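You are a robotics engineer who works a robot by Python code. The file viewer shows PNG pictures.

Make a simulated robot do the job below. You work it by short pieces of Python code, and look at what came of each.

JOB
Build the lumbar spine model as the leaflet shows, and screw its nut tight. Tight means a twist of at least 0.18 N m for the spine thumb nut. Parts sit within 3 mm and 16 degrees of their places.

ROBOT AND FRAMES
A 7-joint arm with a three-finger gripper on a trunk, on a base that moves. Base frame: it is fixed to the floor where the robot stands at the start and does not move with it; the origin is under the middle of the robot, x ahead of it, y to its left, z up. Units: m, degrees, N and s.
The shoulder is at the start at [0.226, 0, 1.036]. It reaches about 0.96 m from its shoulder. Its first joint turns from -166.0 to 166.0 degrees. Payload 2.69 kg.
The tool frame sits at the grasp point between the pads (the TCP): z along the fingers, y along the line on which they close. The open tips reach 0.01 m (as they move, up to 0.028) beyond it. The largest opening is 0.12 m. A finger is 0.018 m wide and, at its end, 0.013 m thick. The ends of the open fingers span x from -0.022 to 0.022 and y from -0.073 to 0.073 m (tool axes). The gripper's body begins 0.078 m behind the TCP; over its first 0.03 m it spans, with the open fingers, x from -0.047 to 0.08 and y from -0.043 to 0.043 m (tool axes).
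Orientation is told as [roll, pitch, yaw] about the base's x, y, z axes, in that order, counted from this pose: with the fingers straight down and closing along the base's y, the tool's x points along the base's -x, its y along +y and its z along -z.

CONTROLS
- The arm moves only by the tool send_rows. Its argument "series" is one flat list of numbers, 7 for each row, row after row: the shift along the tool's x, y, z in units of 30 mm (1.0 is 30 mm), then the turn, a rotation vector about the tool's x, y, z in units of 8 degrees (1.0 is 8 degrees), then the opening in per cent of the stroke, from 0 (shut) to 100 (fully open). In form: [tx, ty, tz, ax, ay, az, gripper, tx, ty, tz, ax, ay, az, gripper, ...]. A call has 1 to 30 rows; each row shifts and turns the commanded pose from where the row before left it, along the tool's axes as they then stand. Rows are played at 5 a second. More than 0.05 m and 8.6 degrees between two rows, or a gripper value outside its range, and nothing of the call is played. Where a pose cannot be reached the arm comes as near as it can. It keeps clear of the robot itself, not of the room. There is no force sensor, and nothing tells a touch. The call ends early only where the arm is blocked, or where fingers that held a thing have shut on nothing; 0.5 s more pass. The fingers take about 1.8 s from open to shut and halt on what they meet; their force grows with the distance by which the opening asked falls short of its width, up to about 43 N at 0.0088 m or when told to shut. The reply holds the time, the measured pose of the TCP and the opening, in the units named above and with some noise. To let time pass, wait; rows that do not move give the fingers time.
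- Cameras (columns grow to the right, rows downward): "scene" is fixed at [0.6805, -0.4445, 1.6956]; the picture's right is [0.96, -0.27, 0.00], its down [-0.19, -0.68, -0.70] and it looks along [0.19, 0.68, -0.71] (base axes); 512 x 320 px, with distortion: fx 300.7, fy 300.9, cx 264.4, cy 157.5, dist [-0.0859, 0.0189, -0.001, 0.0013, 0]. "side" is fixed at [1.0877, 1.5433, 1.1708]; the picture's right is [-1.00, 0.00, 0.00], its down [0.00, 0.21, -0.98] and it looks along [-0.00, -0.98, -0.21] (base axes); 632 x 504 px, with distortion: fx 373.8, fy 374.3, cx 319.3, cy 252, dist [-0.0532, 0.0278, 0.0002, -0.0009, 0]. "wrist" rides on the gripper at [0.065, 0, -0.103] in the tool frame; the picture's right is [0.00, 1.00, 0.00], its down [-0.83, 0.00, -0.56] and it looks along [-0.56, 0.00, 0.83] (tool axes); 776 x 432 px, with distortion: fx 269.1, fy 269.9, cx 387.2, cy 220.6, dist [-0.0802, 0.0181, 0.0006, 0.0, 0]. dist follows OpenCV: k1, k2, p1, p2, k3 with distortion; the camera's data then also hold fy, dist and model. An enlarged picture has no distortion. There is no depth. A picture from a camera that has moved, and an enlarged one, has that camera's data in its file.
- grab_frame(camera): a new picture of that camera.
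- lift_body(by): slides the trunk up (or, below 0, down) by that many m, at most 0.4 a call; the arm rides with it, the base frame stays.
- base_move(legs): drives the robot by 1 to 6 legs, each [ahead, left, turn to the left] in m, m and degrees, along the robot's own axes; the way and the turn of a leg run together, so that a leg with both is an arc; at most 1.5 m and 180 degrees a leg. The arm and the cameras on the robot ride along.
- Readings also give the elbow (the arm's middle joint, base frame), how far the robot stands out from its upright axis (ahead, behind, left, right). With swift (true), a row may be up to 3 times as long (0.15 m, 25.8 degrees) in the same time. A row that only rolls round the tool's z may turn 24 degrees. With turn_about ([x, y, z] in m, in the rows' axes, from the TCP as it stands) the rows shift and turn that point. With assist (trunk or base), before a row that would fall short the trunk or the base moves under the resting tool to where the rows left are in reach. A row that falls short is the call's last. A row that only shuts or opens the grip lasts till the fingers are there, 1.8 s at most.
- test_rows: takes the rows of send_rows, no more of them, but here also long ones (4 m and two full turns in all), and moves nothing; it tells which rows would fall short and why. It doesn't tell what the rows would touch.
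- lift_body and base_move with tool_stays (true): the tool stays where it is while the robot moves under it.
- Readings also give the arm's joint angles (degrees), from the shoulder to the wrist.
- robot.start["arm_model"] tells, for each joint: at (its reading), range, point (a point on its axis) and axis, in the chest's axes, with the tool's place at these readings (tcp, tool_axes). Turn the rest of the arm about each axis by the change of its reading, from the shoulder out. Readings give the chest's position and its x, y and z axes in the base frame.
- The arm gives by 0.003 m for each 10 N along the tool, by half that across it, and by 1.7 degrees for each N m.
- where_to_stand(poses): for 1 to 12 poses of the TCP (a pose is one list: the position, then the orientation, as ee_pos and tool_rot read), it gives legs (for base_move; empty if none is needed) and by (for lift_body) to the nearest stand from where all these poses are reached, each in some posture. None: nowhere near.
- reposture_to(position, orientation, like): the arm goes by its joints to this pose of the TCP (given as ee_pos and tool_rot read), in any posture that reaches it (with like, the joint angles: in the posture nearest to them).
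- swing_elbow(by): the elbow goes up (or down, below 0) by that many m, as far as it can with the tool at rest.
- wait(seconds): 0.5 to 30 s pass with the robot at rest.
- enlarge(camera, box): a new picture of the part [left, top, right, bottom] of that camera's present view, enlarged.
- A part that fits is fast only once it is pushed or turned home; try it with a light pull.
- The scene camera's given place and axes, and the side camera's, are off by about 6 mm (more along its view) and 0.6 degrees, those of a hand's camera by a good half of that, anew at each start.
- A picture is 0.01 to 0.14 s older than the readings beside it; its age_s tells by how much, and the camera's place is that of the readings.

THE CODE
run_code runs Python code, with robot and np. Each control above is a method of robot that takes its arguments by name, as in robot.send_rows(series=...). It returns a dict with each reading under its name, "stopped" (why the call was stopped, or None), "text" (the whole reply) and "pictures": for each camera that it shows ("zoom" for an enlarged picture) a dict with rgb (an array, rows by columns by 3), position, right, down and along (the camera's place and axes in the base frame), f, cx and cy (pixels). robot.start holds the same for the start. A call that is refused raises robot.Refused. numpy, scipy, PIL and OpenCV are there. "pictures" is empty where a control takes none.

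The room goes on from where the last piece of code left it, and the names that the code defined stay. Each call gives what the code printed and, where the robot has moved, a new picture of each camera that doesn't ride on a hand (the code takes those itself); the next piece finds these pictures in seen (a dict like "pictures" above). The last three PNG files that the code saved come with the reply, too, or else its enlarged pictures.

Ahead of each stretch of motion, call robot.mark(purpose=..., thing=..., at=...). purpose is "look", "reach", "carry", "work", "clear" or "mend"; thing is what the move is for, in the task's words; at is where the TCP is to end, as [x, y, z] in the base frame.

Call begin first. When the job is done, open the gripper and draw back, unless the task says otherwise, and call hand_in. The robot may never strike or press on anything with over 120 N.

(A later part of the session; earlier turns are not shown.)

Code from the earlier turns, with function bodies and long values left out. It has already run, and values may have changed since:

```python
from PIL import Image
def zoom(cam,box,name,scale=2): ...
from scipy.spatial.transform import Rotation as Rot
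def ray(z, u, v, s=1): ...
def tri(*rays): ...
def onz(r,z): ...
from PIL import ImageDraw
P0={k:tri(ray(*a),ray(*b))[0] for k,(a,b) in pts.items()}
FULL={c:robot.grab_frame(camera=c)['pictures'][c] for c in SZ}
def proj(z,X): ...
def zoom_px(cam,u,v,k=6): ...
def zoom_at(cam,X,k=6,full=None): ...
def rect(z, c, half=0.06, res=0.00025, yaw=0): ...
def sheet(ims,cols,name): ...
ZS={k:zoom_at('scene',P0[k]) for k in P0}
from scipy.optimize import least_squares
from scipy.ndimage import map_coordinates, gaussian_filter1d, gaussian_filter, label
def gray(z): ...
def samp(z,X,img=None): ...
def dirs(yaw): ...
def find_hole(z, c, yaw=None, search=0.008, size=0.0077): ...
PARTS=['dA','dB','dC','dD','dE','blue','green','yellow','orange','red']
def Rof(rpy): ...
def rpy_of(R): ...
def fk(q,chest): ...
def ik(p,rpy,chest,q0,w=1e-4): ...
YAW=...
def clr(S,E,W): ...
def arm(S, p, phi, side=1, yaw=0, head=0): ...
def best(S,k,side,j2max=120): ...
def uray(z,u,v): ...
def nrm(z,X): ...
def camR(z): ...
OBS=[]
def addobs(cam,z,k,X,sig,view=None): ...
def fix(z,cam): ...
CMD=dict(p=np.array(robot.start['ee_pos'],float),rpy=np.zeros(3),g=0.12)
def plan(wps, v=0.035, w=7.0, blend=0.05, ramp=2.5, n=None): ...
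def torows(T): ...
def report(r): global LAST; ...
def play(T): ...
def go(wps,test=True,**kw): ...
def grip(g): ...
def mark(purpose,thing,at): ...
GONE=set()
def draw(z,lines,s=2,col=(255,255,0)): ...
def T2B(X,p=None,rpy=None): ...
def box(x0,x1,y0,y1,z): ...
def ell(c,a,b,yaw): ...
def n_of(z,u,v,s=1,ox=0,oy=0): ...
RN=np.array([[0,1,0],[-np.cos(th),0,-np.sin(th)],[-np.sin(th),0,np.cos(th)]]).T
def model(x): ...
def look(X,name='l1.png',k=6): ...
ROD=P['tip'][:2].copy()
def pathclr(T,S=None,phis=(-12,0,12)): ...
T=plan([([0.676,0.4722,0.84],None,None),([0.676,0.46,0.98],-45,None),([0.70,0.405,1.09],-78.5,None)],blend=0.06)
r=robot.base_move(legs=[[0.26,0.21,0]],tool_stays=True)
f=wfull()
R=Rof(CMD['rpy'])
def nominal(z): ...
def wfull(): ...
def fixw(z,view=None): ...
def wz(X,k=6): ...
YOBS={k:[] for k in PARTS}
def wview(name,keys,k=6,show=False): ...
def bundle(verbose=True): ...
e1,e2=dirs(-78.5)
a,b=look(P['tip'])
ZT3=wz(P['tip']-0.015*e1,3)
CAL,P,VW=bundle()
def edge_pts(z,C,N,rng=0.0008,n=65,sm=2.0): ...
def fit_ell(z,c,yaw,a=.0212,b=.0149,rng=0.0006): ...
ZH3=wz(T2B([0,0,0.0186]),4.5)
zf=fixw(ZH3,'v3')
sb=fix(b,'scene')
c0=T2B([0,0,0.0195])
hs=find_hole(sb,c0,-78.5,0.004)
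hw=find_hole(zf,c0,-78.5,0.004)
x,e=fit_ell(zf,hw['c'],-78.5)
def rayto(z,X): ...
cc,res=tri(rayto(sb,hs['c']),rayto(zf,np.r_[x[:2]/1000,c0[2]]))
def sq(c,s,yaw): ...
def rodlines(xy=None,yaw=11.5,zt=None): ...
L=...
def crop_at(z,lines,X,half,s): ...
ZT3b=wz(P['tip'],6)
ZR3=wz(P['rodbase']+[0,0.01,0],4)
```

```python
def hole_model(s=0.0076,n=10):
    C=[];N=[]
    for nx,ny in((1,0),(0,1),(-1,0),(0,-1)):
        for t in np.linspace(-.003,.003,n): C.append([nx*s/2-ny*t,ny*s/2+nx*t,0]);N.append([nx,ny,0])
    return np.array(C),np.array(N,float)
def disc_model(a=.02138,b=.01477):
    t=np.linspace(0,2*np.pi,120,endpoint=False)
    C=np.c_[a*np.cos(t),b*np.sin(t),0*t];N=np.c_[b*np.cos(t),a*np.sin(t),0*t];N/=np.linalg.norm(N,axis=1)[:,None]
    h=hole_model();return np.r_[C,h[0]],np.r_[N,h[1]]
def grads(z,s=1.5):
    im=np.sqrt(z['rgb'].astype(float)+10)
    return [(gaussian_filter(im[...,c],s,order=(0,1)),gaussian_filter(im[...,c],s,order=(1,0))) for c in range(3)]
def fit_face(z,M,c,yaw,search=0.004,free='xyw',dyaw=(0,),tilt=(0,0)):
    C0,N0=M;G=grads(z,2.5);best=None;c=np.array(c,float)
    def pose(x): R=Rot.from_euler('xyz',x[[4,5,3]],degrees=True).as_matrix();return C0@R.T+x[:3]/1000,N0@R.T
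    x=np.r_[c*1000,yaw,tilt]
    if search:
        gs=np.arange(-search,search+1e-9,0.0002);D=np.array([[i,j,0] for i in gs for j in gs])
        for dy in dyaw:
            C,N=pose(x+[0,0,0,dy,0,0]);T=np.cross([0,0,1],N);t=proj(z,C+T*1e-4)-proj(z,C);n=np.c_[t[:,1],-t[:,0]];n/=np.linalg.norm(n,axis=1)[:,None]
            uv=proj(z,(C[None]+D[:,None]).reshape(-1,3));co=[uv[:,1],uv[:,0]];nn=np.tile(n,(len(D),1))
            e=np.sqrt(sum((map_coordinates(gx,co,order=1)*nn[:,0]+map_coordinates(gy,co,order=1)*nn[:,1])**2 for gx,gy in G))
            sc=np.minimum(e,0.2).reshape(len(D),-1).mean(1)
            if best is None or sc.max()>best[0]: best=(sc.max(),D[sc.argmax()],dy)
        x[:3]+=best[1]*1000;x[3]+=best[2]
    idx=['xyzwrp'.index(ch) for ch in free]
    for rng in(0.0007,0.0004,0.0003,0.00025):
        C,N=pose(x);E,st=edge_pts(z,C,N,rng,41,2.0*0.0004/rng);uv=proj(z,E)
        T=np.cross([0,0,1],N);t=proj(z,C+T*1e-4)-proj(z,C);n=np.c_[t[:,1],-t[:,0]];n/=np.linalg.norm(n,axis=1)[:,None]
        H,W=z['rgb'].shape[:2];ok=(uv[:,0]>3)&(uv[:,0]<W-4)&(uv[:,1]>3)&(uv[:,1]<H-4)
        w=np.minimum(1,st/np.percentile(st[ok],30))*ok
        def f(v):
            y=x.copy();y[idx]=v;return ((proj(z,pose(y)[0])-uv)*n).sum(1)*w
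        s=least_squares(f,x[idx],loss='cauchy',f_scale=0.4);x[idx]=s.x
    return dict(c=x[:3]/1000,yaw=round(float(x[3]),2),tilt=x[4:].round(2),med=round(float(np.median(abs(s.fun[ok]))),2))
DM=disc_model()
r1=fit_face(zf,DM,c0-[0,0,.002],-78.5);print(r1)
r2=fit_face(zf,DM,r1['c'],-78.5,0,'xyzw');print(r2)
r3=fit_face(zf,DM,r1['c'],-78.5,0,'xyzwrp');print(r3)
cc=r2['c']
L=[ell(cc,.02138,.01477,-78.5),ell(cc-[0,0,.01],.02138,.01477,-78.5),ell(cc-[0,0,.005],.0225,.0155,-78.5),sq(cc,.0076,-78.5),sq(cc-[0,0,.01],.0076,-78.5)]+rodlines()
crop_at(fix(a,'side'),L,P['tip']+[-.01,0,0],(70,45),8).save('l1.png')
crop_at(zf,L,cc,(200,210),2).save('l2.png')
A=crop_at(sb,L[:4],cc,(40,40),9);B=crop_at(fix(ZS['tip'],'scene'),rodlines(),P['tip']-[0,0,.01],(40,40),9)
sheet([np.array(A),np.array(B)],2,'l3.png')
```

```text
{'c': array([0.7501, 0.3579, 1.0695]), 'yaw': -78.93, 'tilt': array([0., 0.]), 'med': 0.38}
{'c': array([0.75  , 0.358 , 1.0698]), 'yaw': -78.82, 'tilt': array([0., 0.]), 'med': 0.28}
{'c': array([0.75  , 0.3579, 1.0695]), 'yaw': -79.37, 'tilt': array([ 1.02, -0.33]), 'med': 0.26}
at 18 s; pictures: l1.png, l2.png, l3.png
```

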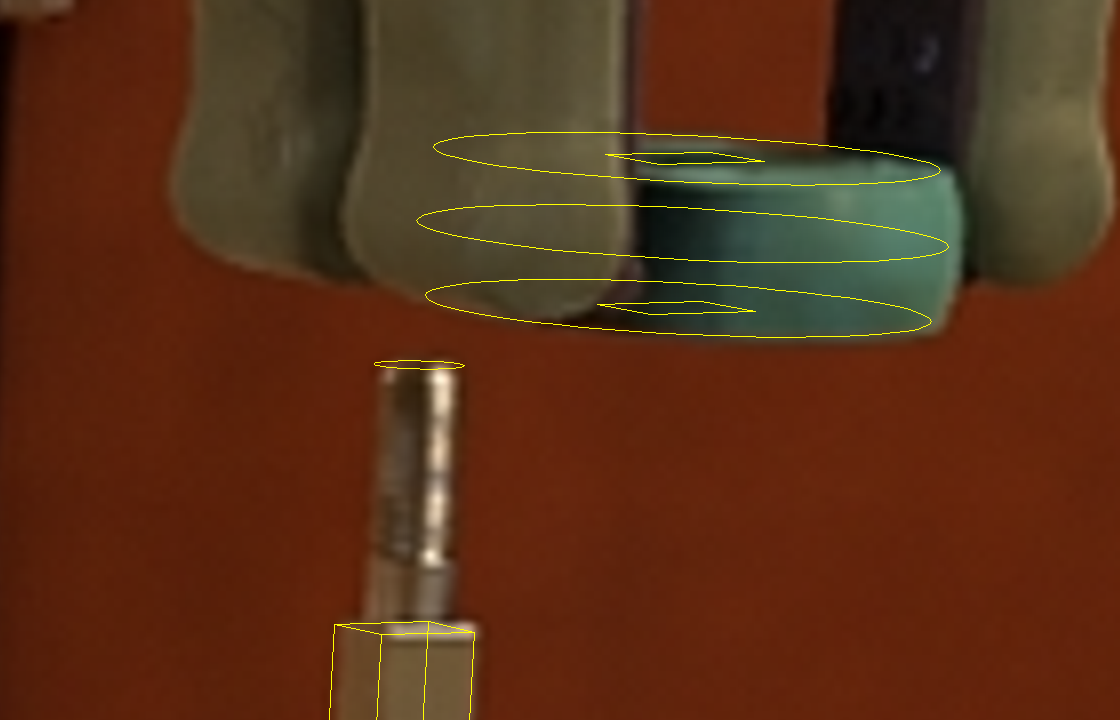

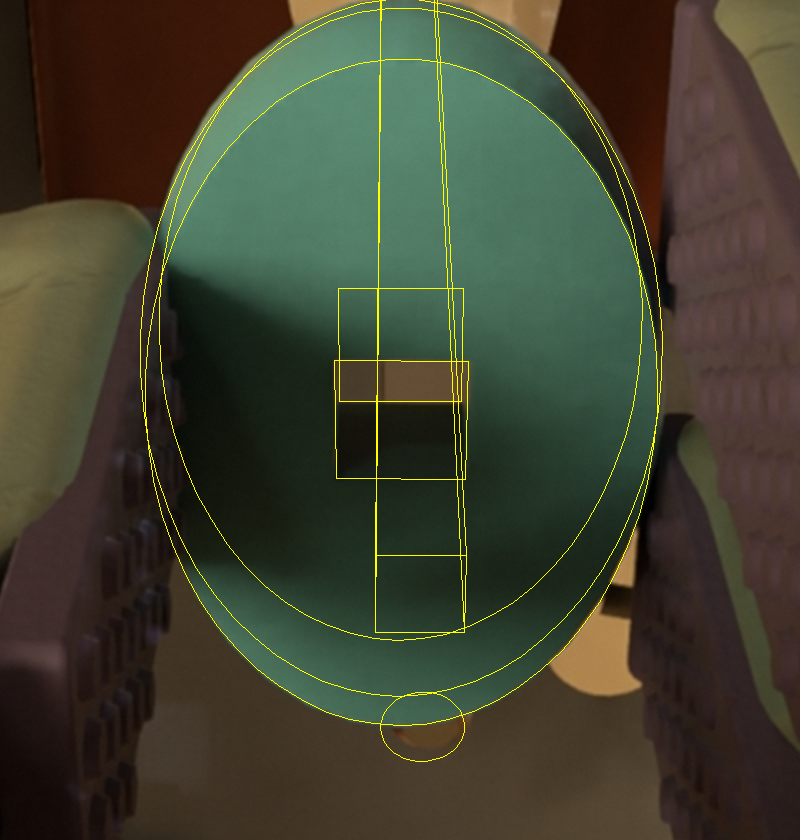

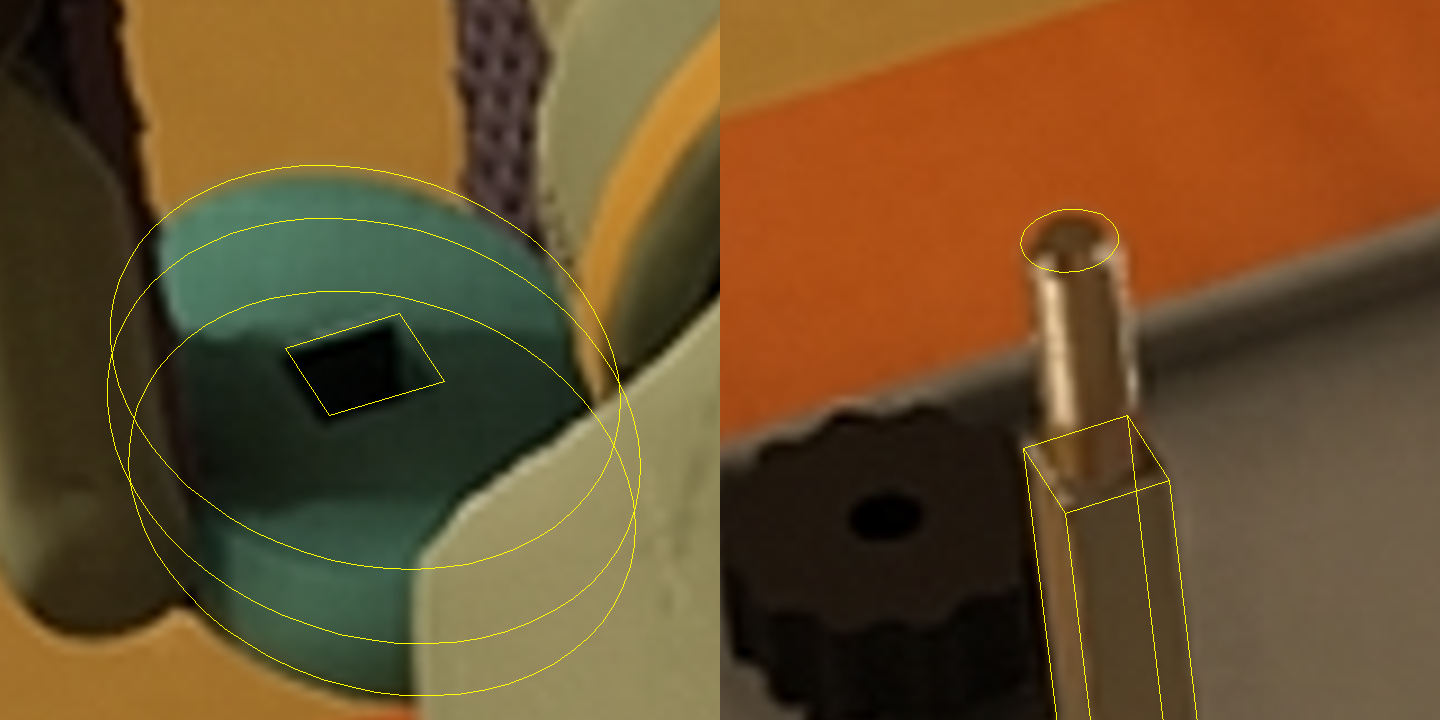

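```python
e1,e2=dirs(-78.5)
ctrue=cc-0.00045*e2+0.00015*e1-[0,0,0.0004]
d=np.r_[P['tip'][:2]-ctrue[:2],-0.004];print(d)
go([(CMD['p']+[d[0]*0.8,d[1]*0.8,0],-78.2,None),(CMD['p']+d,None,None)],v=0.015,blend=0.005)
def pnp(keys,k=6,verbose=True):
    wfull();O=[]
    for key in keys:
        z=wz(P[key],k);zf=fixw(z);hh=find_hole(zf,P[key],YAW[key],0.004)
        if hh['score']>0.88 and hh['rms']<0.08 and abs(hh['s']-7.55).max()<0.35: O.append((P[key],nrm(zf,hh['c'])))
    def f(v):
        zz=fixw(FULL['wrist'],v);return np.r_[np.ravel([(nrm(zz,X)-n)/2e-4 for X,n in O]),v[:3]/0.001,v[3:]/np.radians(0.12)]
    s=least_squares(f,np.zeros(6),x_scale=1e-3)
    if verbose: print('pnp',len(O),s.x[:3]*1000,np.degrees(s.x[3:]))
    return s.x
v4=pnp(['dC','dD','orange','red','dE','blue'])
ZH4=wz(T2B([0,0,0.05]),3.3);zf=fixw(ZH4,v4)
r2=fit_face(zf,DM,T2B([0,0,0.0213]),-78.5,0.003,'xyzw');print(r2,P['tip']);cc=r2['c']
def disclines(cc,y=-78.5): return [ell(cc,.02138,.01477,y),ell(cc-[0,0,.01],.02138,.01477,y),ell(cc-[0,0,.005],.0225,.0155,y),sq(cc,.0076,y),sq(cc-[0,0,.01],.0076,y)]
a,b=look(P['tip'],'l3.png')
ci=np.r_[P['tip'][:2],cc[2]-0.0004]
crop_at(fix(a,'side'),disclines(ci)+rodlines(),P['tip'],(70,45),8).save('l1.png')
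sheet([np.array(crop_at(zf,L_,T2B([0,0,0.05]),(120,215),3)) for L_ in([],disclines(cc)+rodlines())],2,'l2.png')
```

```text
[ 0.0088 -0.0318 -0.004 ]
t 19.7 stop None pos [0.7581, 0.3271, 1.0866] err mm [-2.3  0.5 -0.4] rot [0.0, 0.0, -78.8] cmd [  0.    0.  -78.2] open 0.0275 
  q [45.6, 110.5, -50.3, 121.7, -49.6, 108.9, -10.9] elbow [0.7334, -0.0061, 1.1832] chest [0.3845, 0.2112, 1.0368]
pnp 2 [-0.7588 -0.0893  1.5279] [ 0.0017  0.0223 -0.221 ]
{'c': array([0.7583, 0.3259, 1.0673]), 'yaw': -78.84, 'tilt': array([0., 0.]), 'med': 0.17} [0.7584 0.3259 1.053 ]
at 20 s; pictures: scene, side, l3.png, l1.png, l2.png
```

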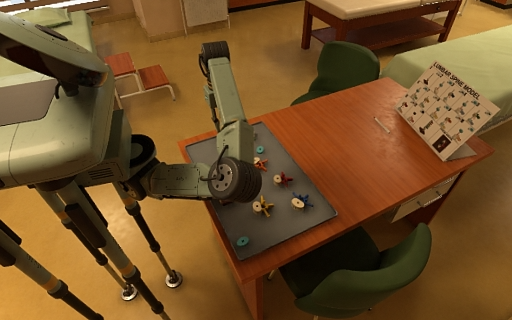

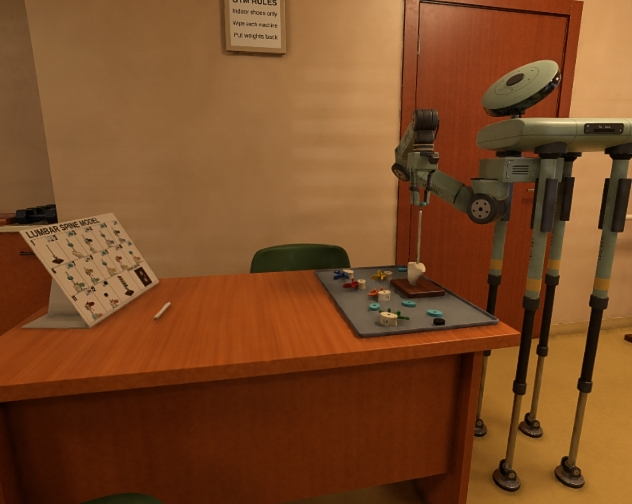

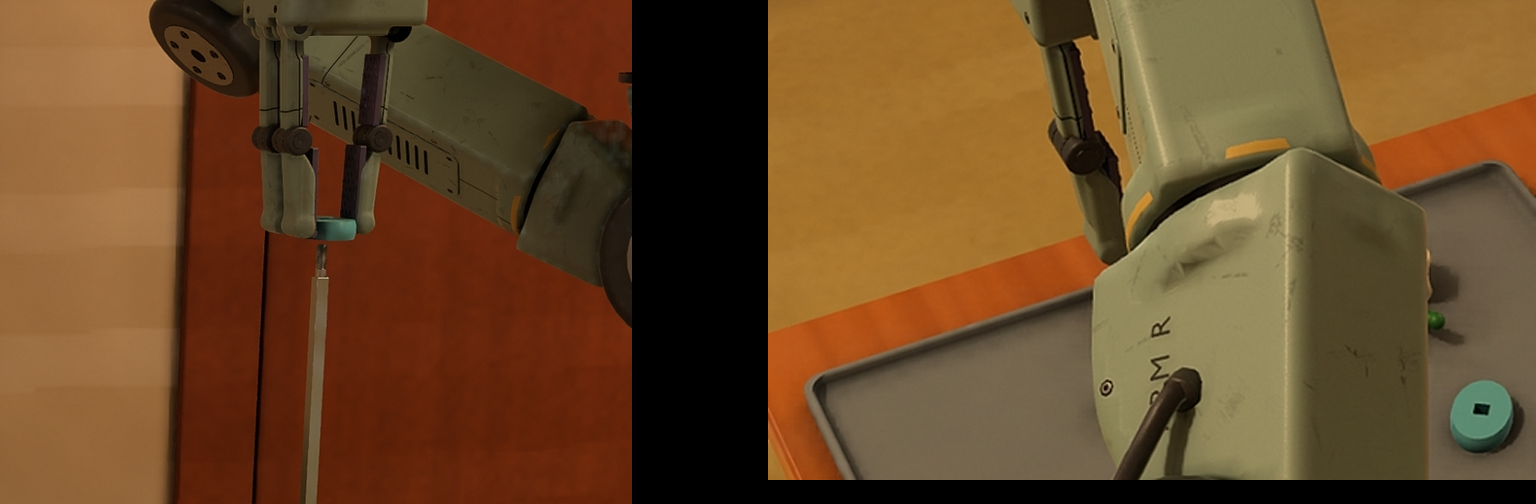

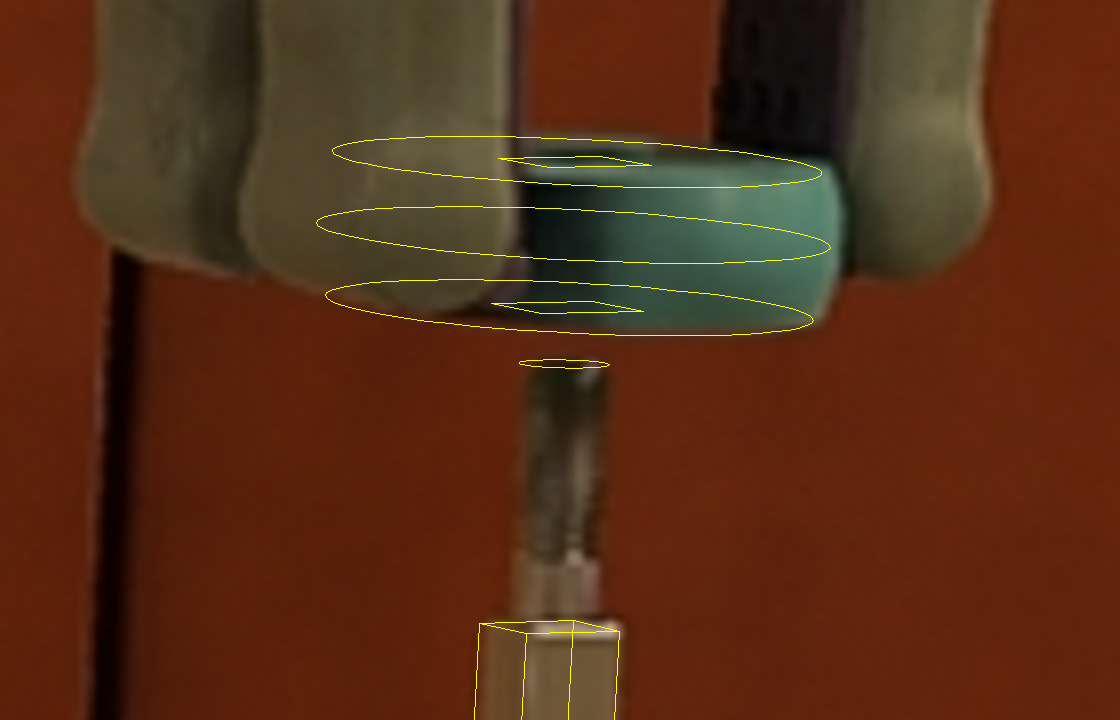

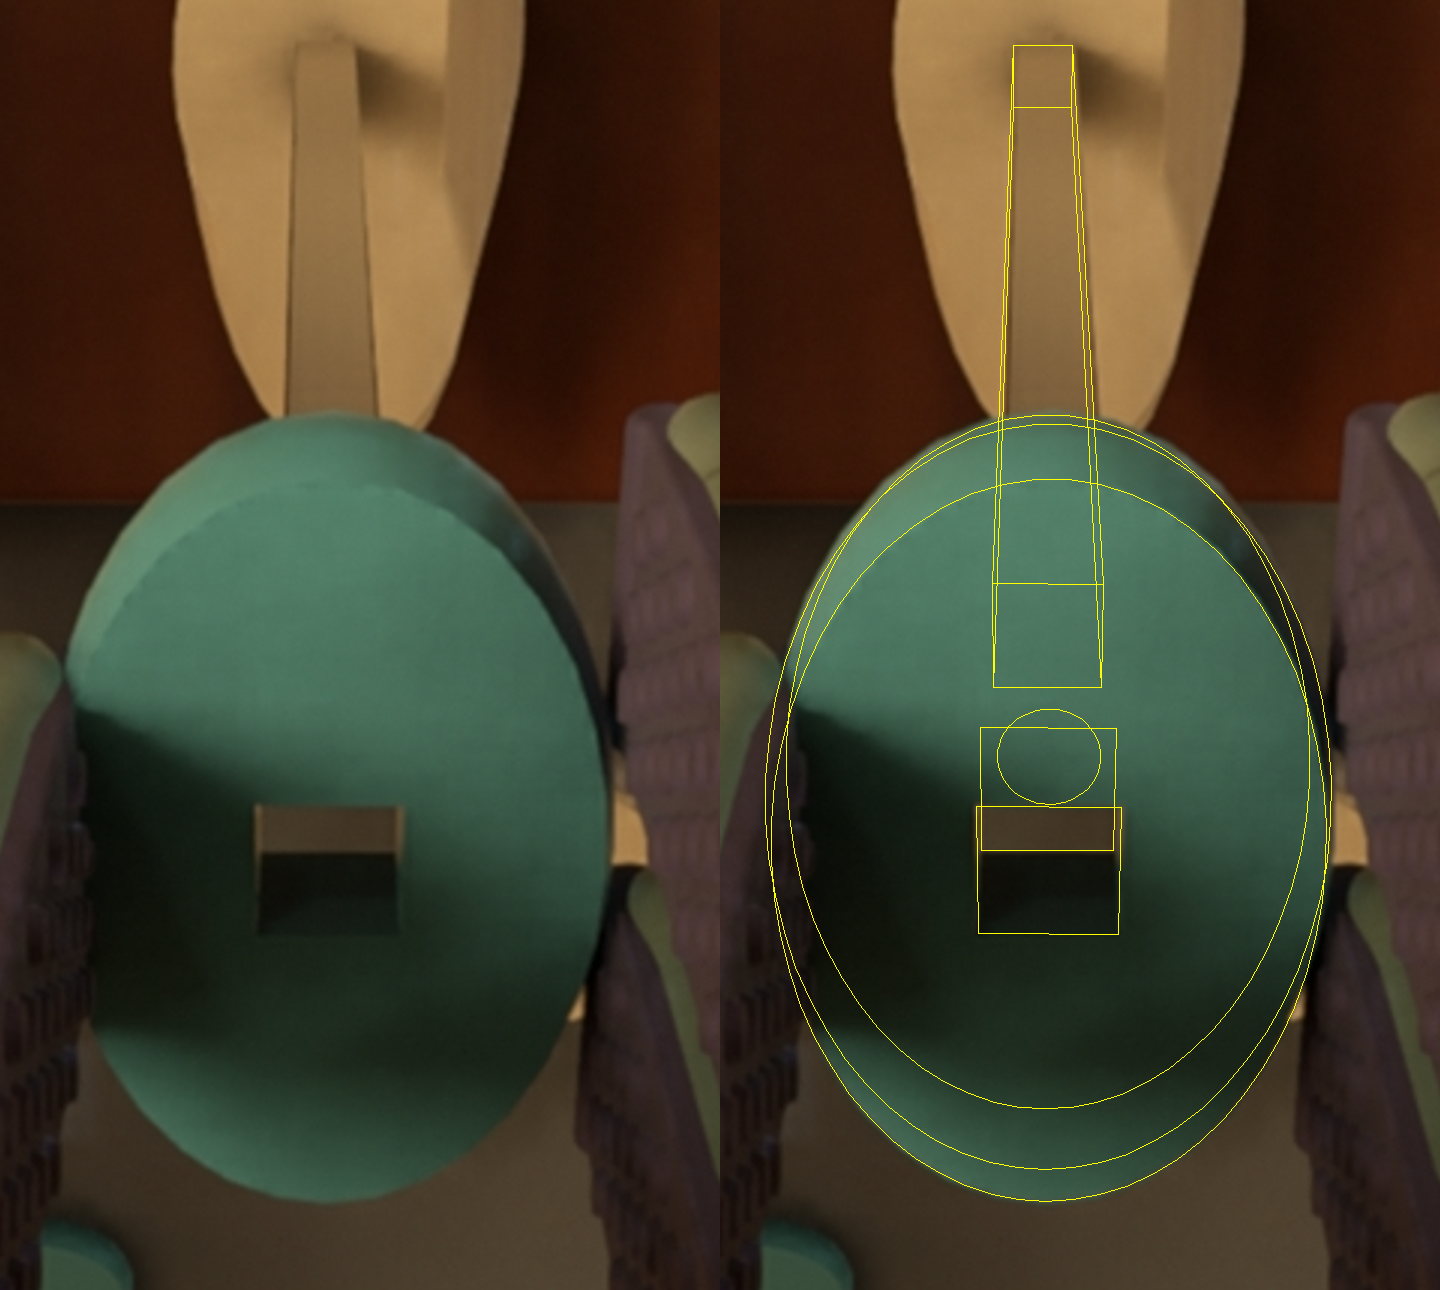

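```python
p=CMD['p']+0.00045*e2
go([(p-[0,0,0.003],None,None),(p-[0,0,0.017],None,None)],v=0.006,blend=0.001,ramp=1)
v5=pnp(['dD','orange','red','dE','blue'])
ZH5=wz(T2B([0,0,0.05]),3.3);zf=fixw(ZH5,v5)
r2=fit_face(zf,DM,T2B([0,0,0.0213]),-78.5,0.003,'xyzw');print(r2,P['tip']);cc=r2['c']
a=zoom_at('side',P['tip'])
ci=np.r_[P['tip'][:2],cc[2]]
crop_at(fix(a,'side'),disclines(ci)+rodlines(),P['tip']-[0,0,.01],(70,45),8).save('l1.png')
sheet([np.array(crop_at(zf,L_,T2B([0,0,0.05]),(120,215),3)) for L_ in([],disclines(cc)+rodlines())],2,'l2.png')
```

```text
t 20.8 stop None pos [0.7603, 0.3265, 1.0692] err mm [-0.5 -0.1 -0.8] rot [0.0, 0.0, -78.3] cmd [  0.    0.  -78.2] open 0.0275 
  q [45.7, 109.0, -51.9, 123.9, -51.3, 107.6, -11.0] elbow [0.7362, -0.0083, 1.1746] chest [0.3845, 0.2112, 1.0368]
pnp 2 [-0.575   0.3804 -0.0362] [-0.0186  0.0292  0.1699]
{'c': array([0.7594, 0.3265, 1.0487]), 'yaw': -78.5, 'tilt': array([0., 0.]), 'med': 0.18} [0.7584 0.3259 1.053 ]
at 21 s; pictures: scene, side, l1.png, l2.png
```

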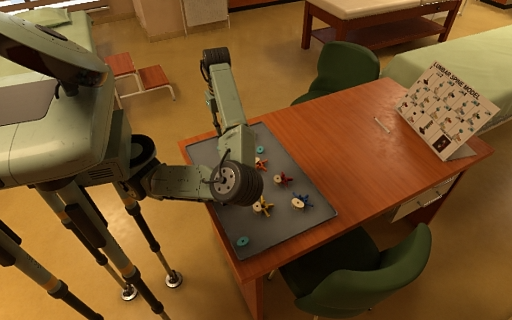

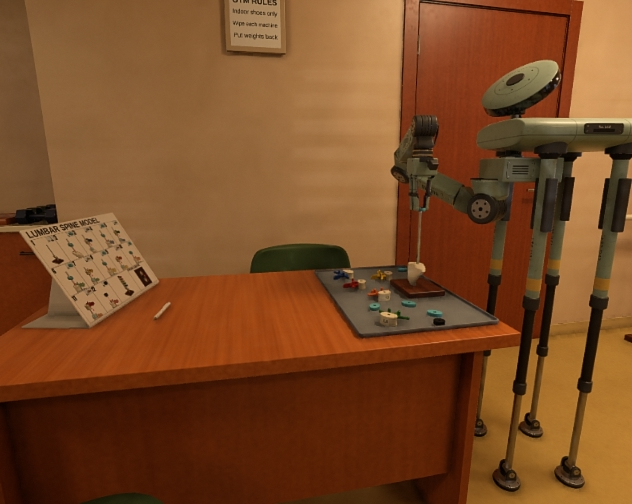

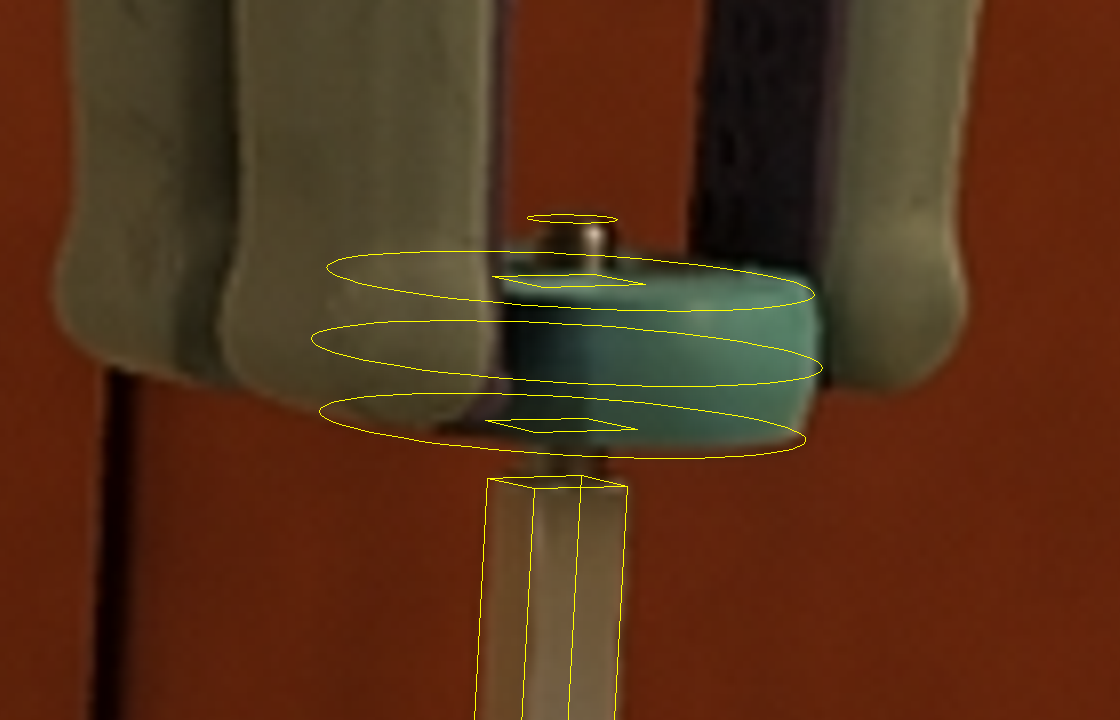

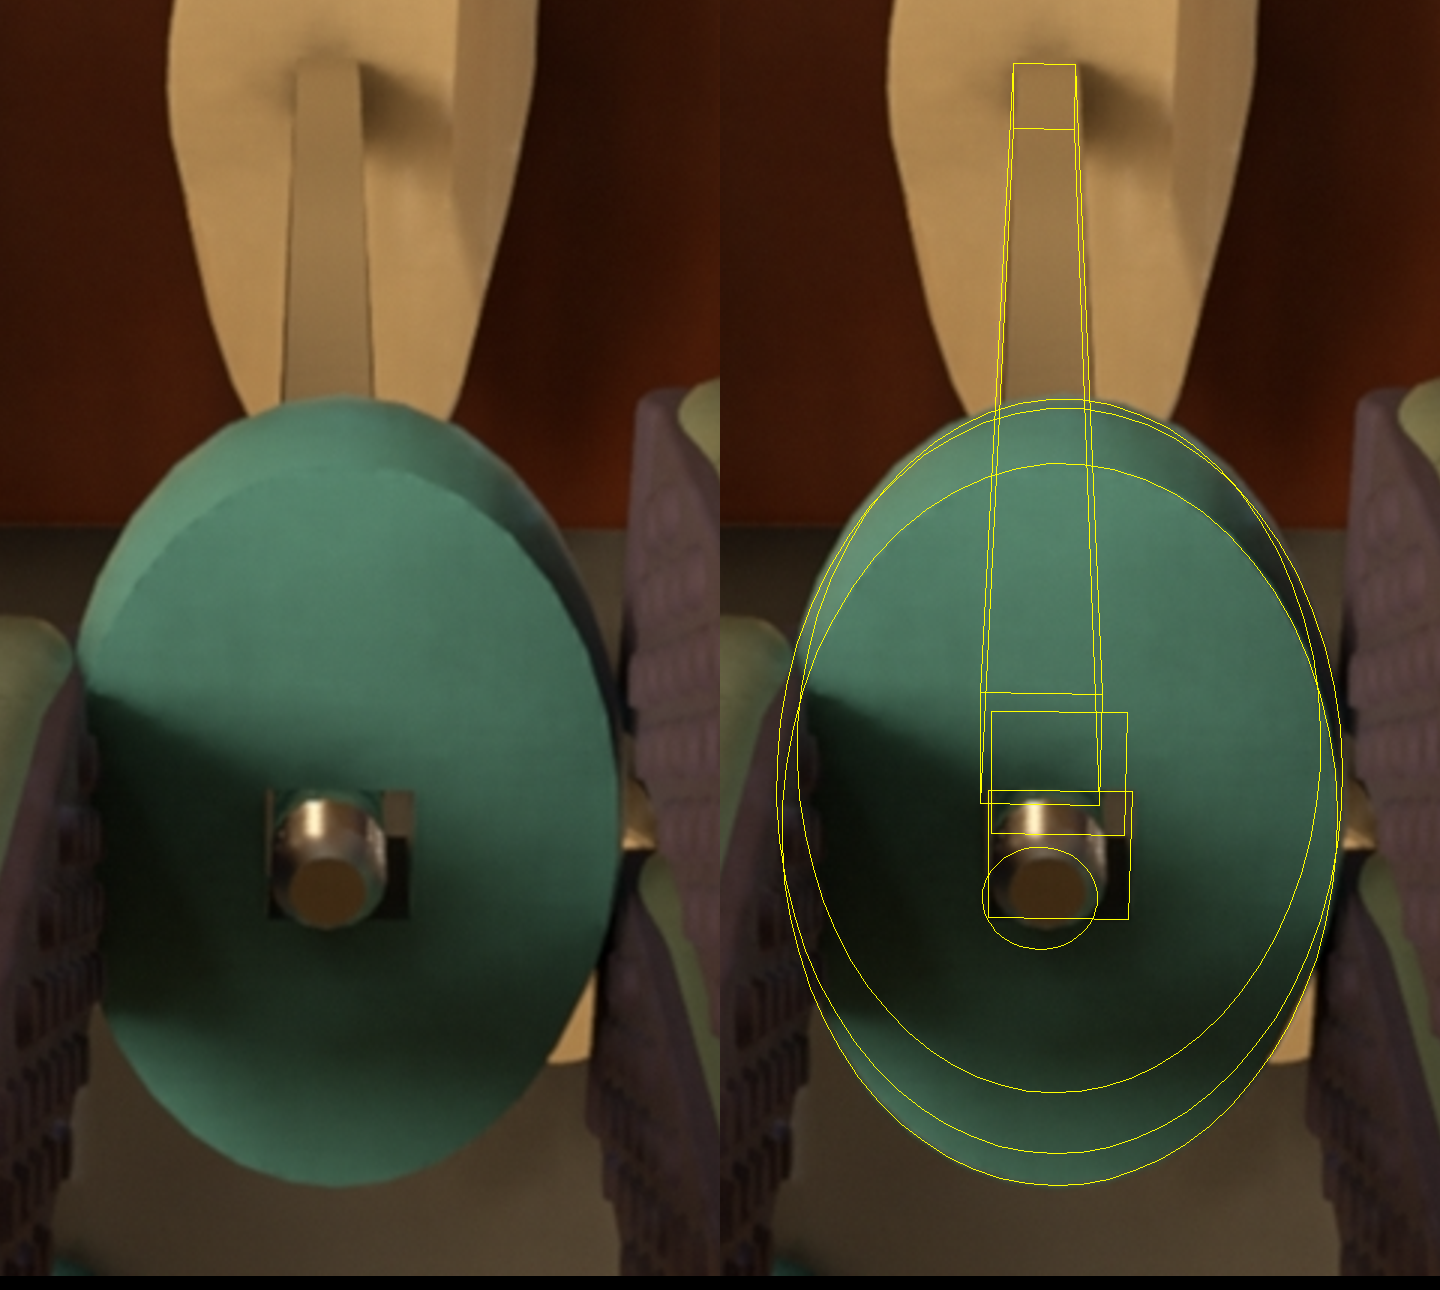

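```python
p=CMD['p']-0.0006*e2+0.00015*e1
go([(p-[0,0,0.002],None,None),(p-[0,0,0.0085],None,None)],v=0.002,blend=0.0005,ramp=1)
def chk(keys=['orange','red','blue'],yaw=-78.5):
    global v5,zf,cc,a
    v5=pnp(keys)
    zf=fixw(wz(T2B([0,0,0.04]),3.3),v5)
    r2=fit_face(zf,DM,T2B([0,0,0.0213]),yaw,0.003,'xyzw');print(r2,P['tip']);cc=r2['c']
    a=zoom_at('side',P['tip'])
    ci=np.r_[P['tip'][:2],cc[2]]
    crop_at(fix(a,'side'),disclines(ci)+rodlines(),P['tip']-[0,0,.015],(70,55),7).save('l1.png')
    sheet([np.array(crop_at(zf,L_,T2B([0,0,0.04]),(120,215),3)) for L_ in([],disclines(cc)+rodlines())],2,'l2.png')
chk()
```

```text
t 22.3 stop None pos [0.7579, 0.3272, 1.0619] err mm [-2.4  0.8  0.4] rot [0.1, 0.1, -78.3] cmd [  0.    0.  -78.2] open 0.0275 
  q [46.1, 108.3, -52.4, 125.1, -51.9, 106.9, -10.8] elbow [0.7381, -0.0116, 1.1704] chest [0.3845, 0.2113, 1.0367]
pnp 2 [-0.7008  0.658   1.1176] [-0.017  -0.0164  0.1348]
{'c': array([0.7588, 0.3263, 1.041 ]), 'yaw': -78.85, 'tilt': array([0., 0.]), 'med': 0.2} [0.7584 0.3259 1.053 ]
at 22 s; pictures: scene, side, l1.png, l2.png
```

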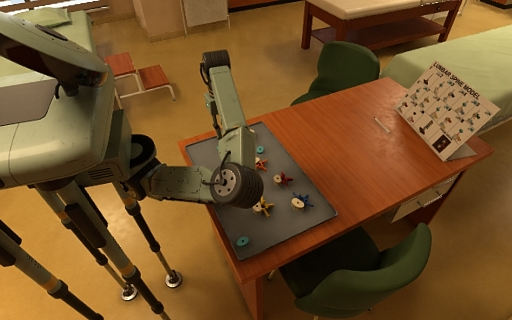

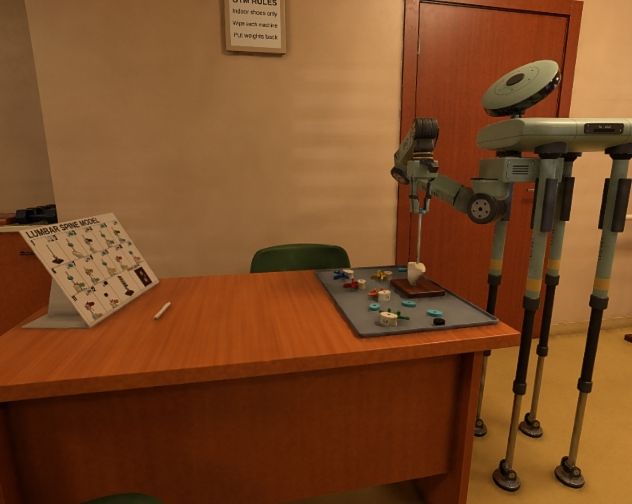

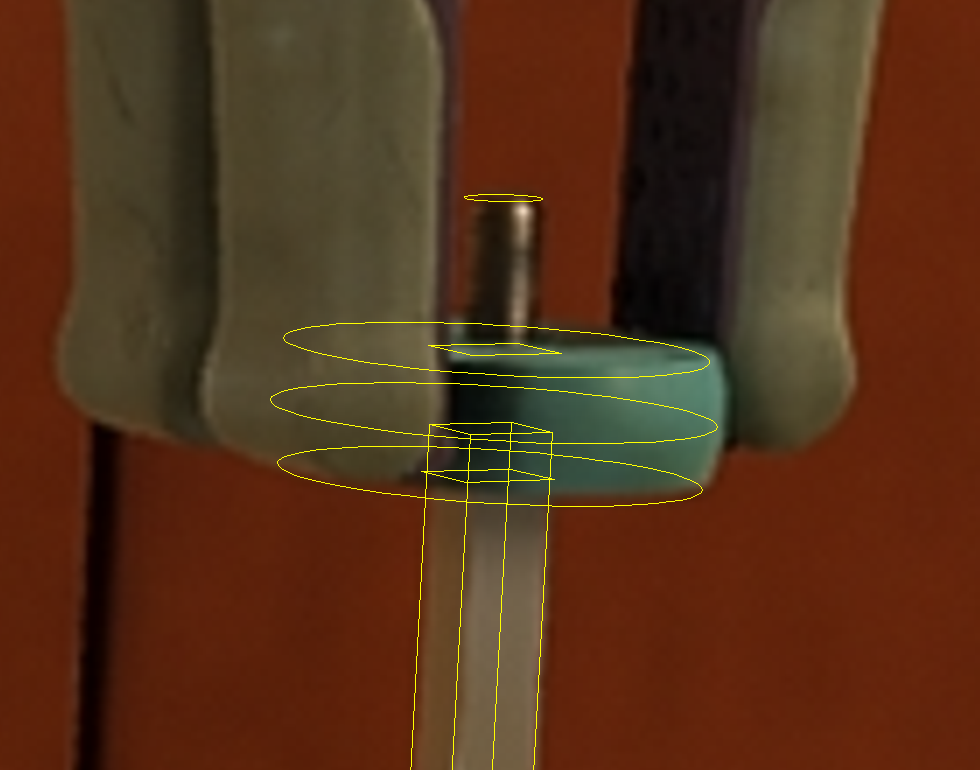

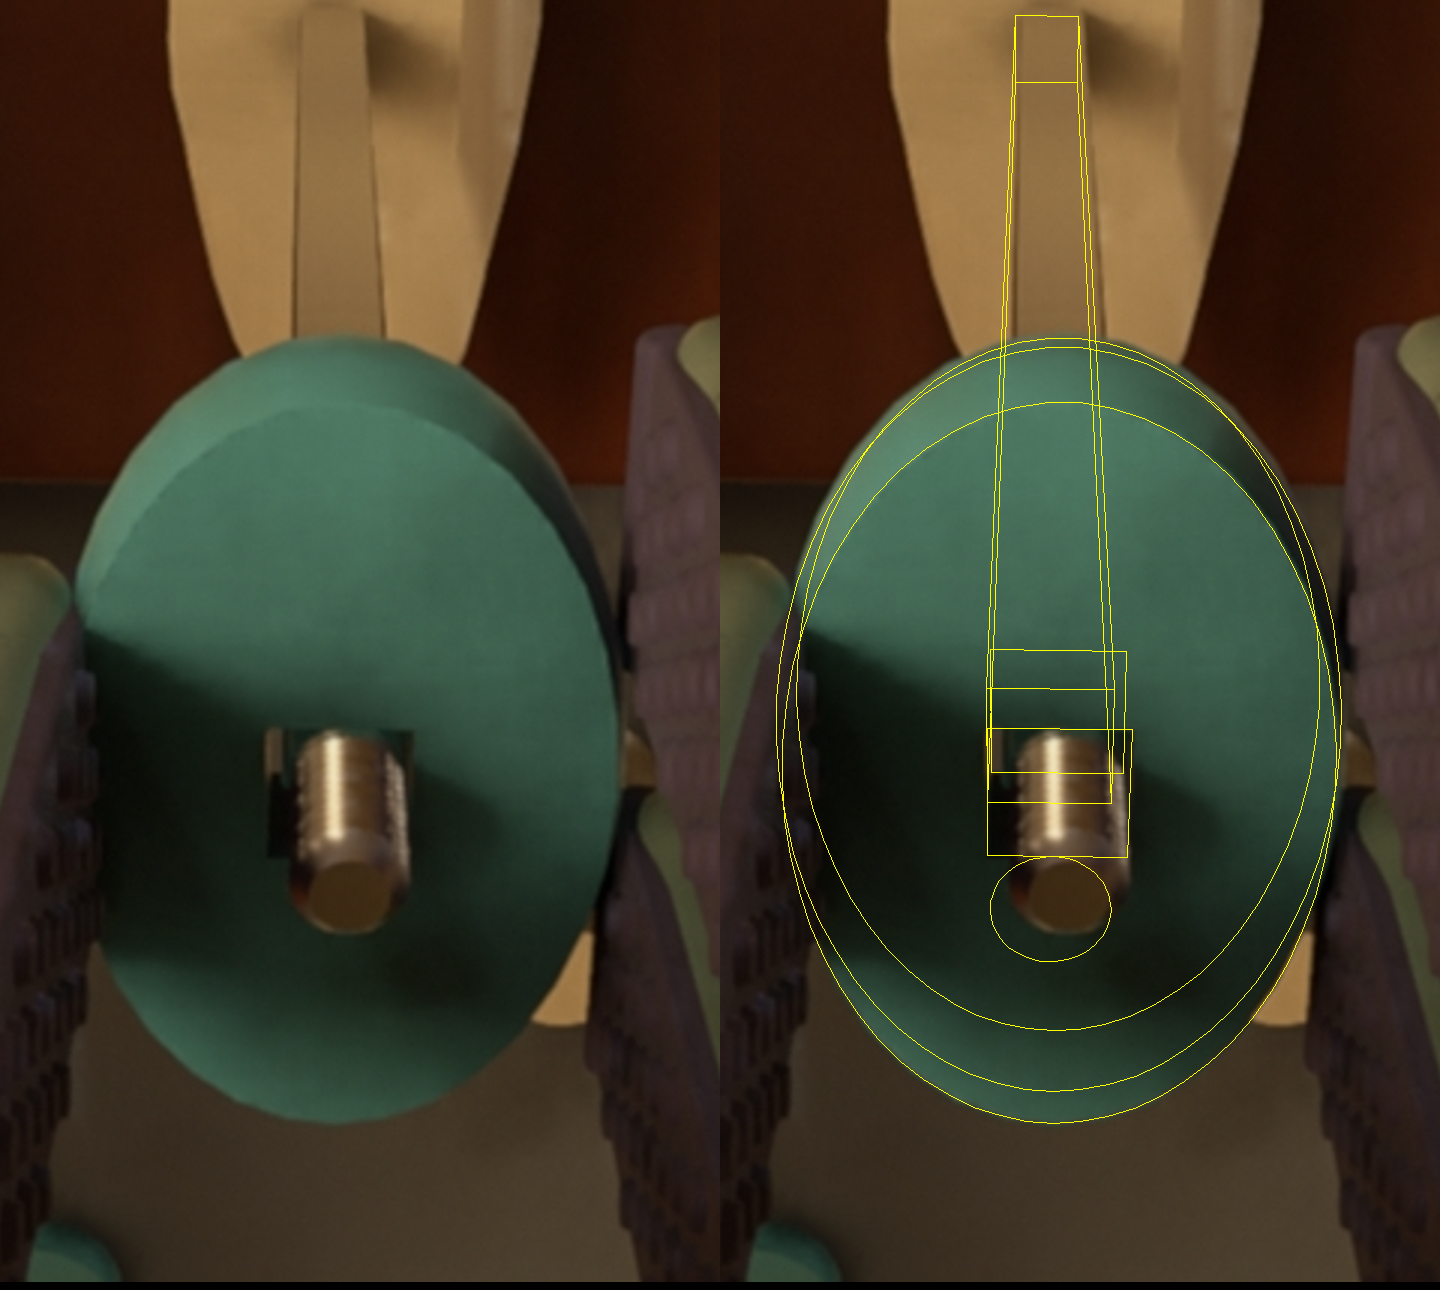

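```python
p=CMD['p']+0.0003*e2
DISC_XY=p[:2].copy()
go([(p-[0,0,0.006],None,None),(np.r_[p[:2],0.984],None,None)],v=0.012,blend=0.001,ramp=3)
a=zoom_at('side',P['tip']-[0,0,.1],3.2);draw(fix(a,'side'),rodlines()[:3],2).save('l1.png')
Image.fromarray(wfull()['rgb']).save('w.png')
```

```text
t 24.5 stop None pos [0.7594, 0.3262, 0.9833] err mm [-1.2 -0.2 -0.7] rot [0.0, 0.1, -78.3] cmd [  0.    0.  -78.2] open 0.0275 
  q [49.3, 106.1, -62.2, 133.5, -59.0, 97.6, -11.6] elbow [0.7283, -0.0299, 1.1526] chest [0.3844, 0.2113, 1.0368]
at 25 s; pictures: scene, side, l1.png, w.png
```

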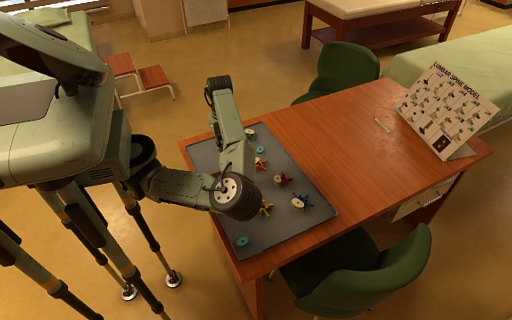

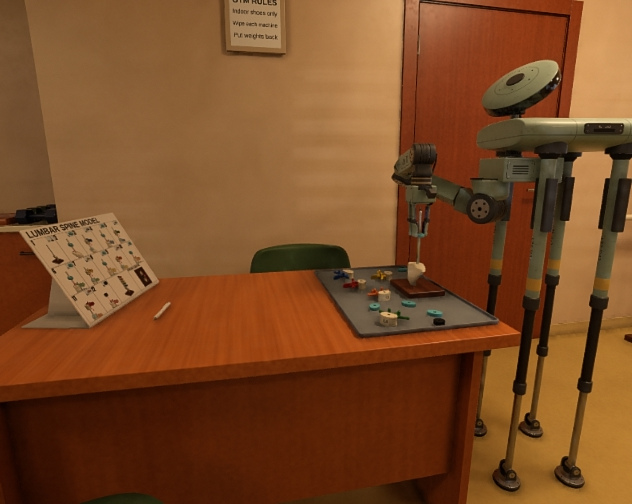

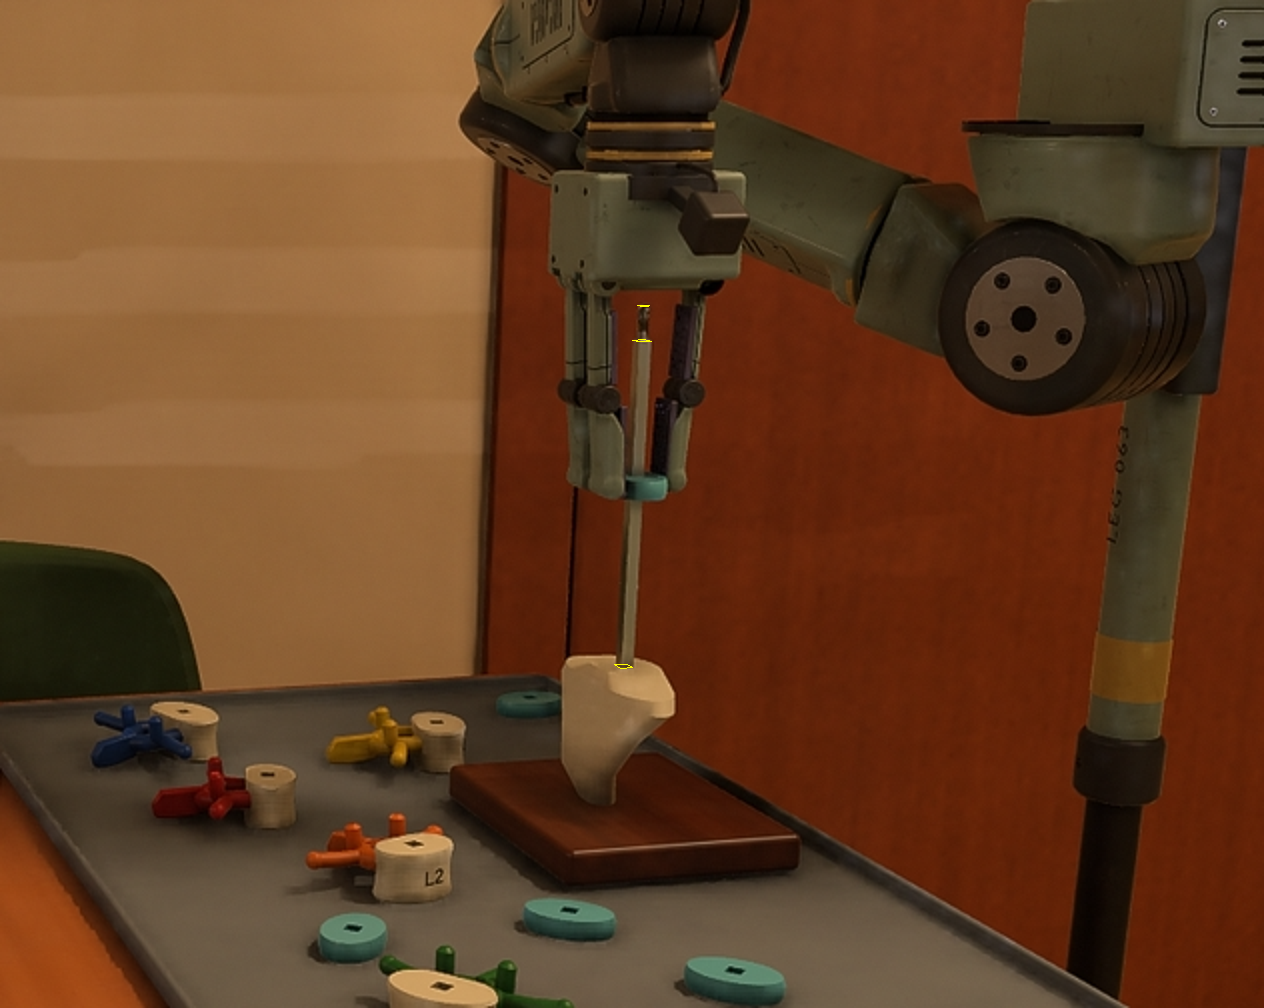

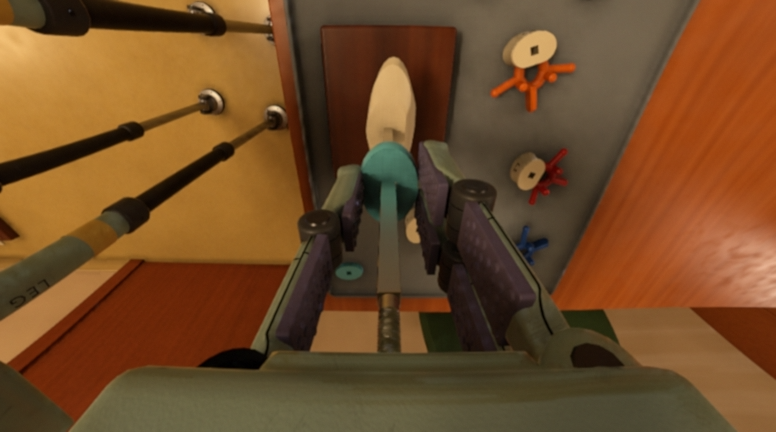

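```python
mark('clear','first disc',[*CMD['p'][:2],1.1])
grip(0.045)
a=zoom_at('side',P['tip']-[0,0,.12],5);draw(fix(a,'side'),rodlines()[:3],2).save('l1.png')
# vertebra outlines, for planning the grasp
ims=[]
for k in PARTS[5:]:
    z=fix(ZS[k],'scene');im=Image.fromarray(rect(z,P[k]-[0,0,0.009],0.07,0.0003,YAW[k]));d=ImageDraw.Draw(im);c=(im.width-1)/2
    for x in(0,0.022): d.line([c+x/.0003,0,c+x/.0003,im.height],fill=(255,255,255))
    for y in(-.04,-.025,0,.025,.04): d.line([0,c+y/.0003,im.width,c+y/.0003],fill=(255,255,255))
    ims.append(np.array(im))
sheet(ims,3,'l2.png')
```

```text
t 25.3 stop None pos [0.7595, 0.3258, 0.9831] err mm [-1.1 -0.6 -0.9] rot [-0.1, 0.1, -78.3] cmd [  0.    0.  -78.2] open 0.0452 
  q [49.3, 106.1, -62.2, 133.5, -59.0, 97.6, -11.7] elbow [0.7311, -0.03, 1.152] chest [0.3844, 0.2112, 1.0369]
at 25 s; pictures: scene, side, l1.png, l2.png
```

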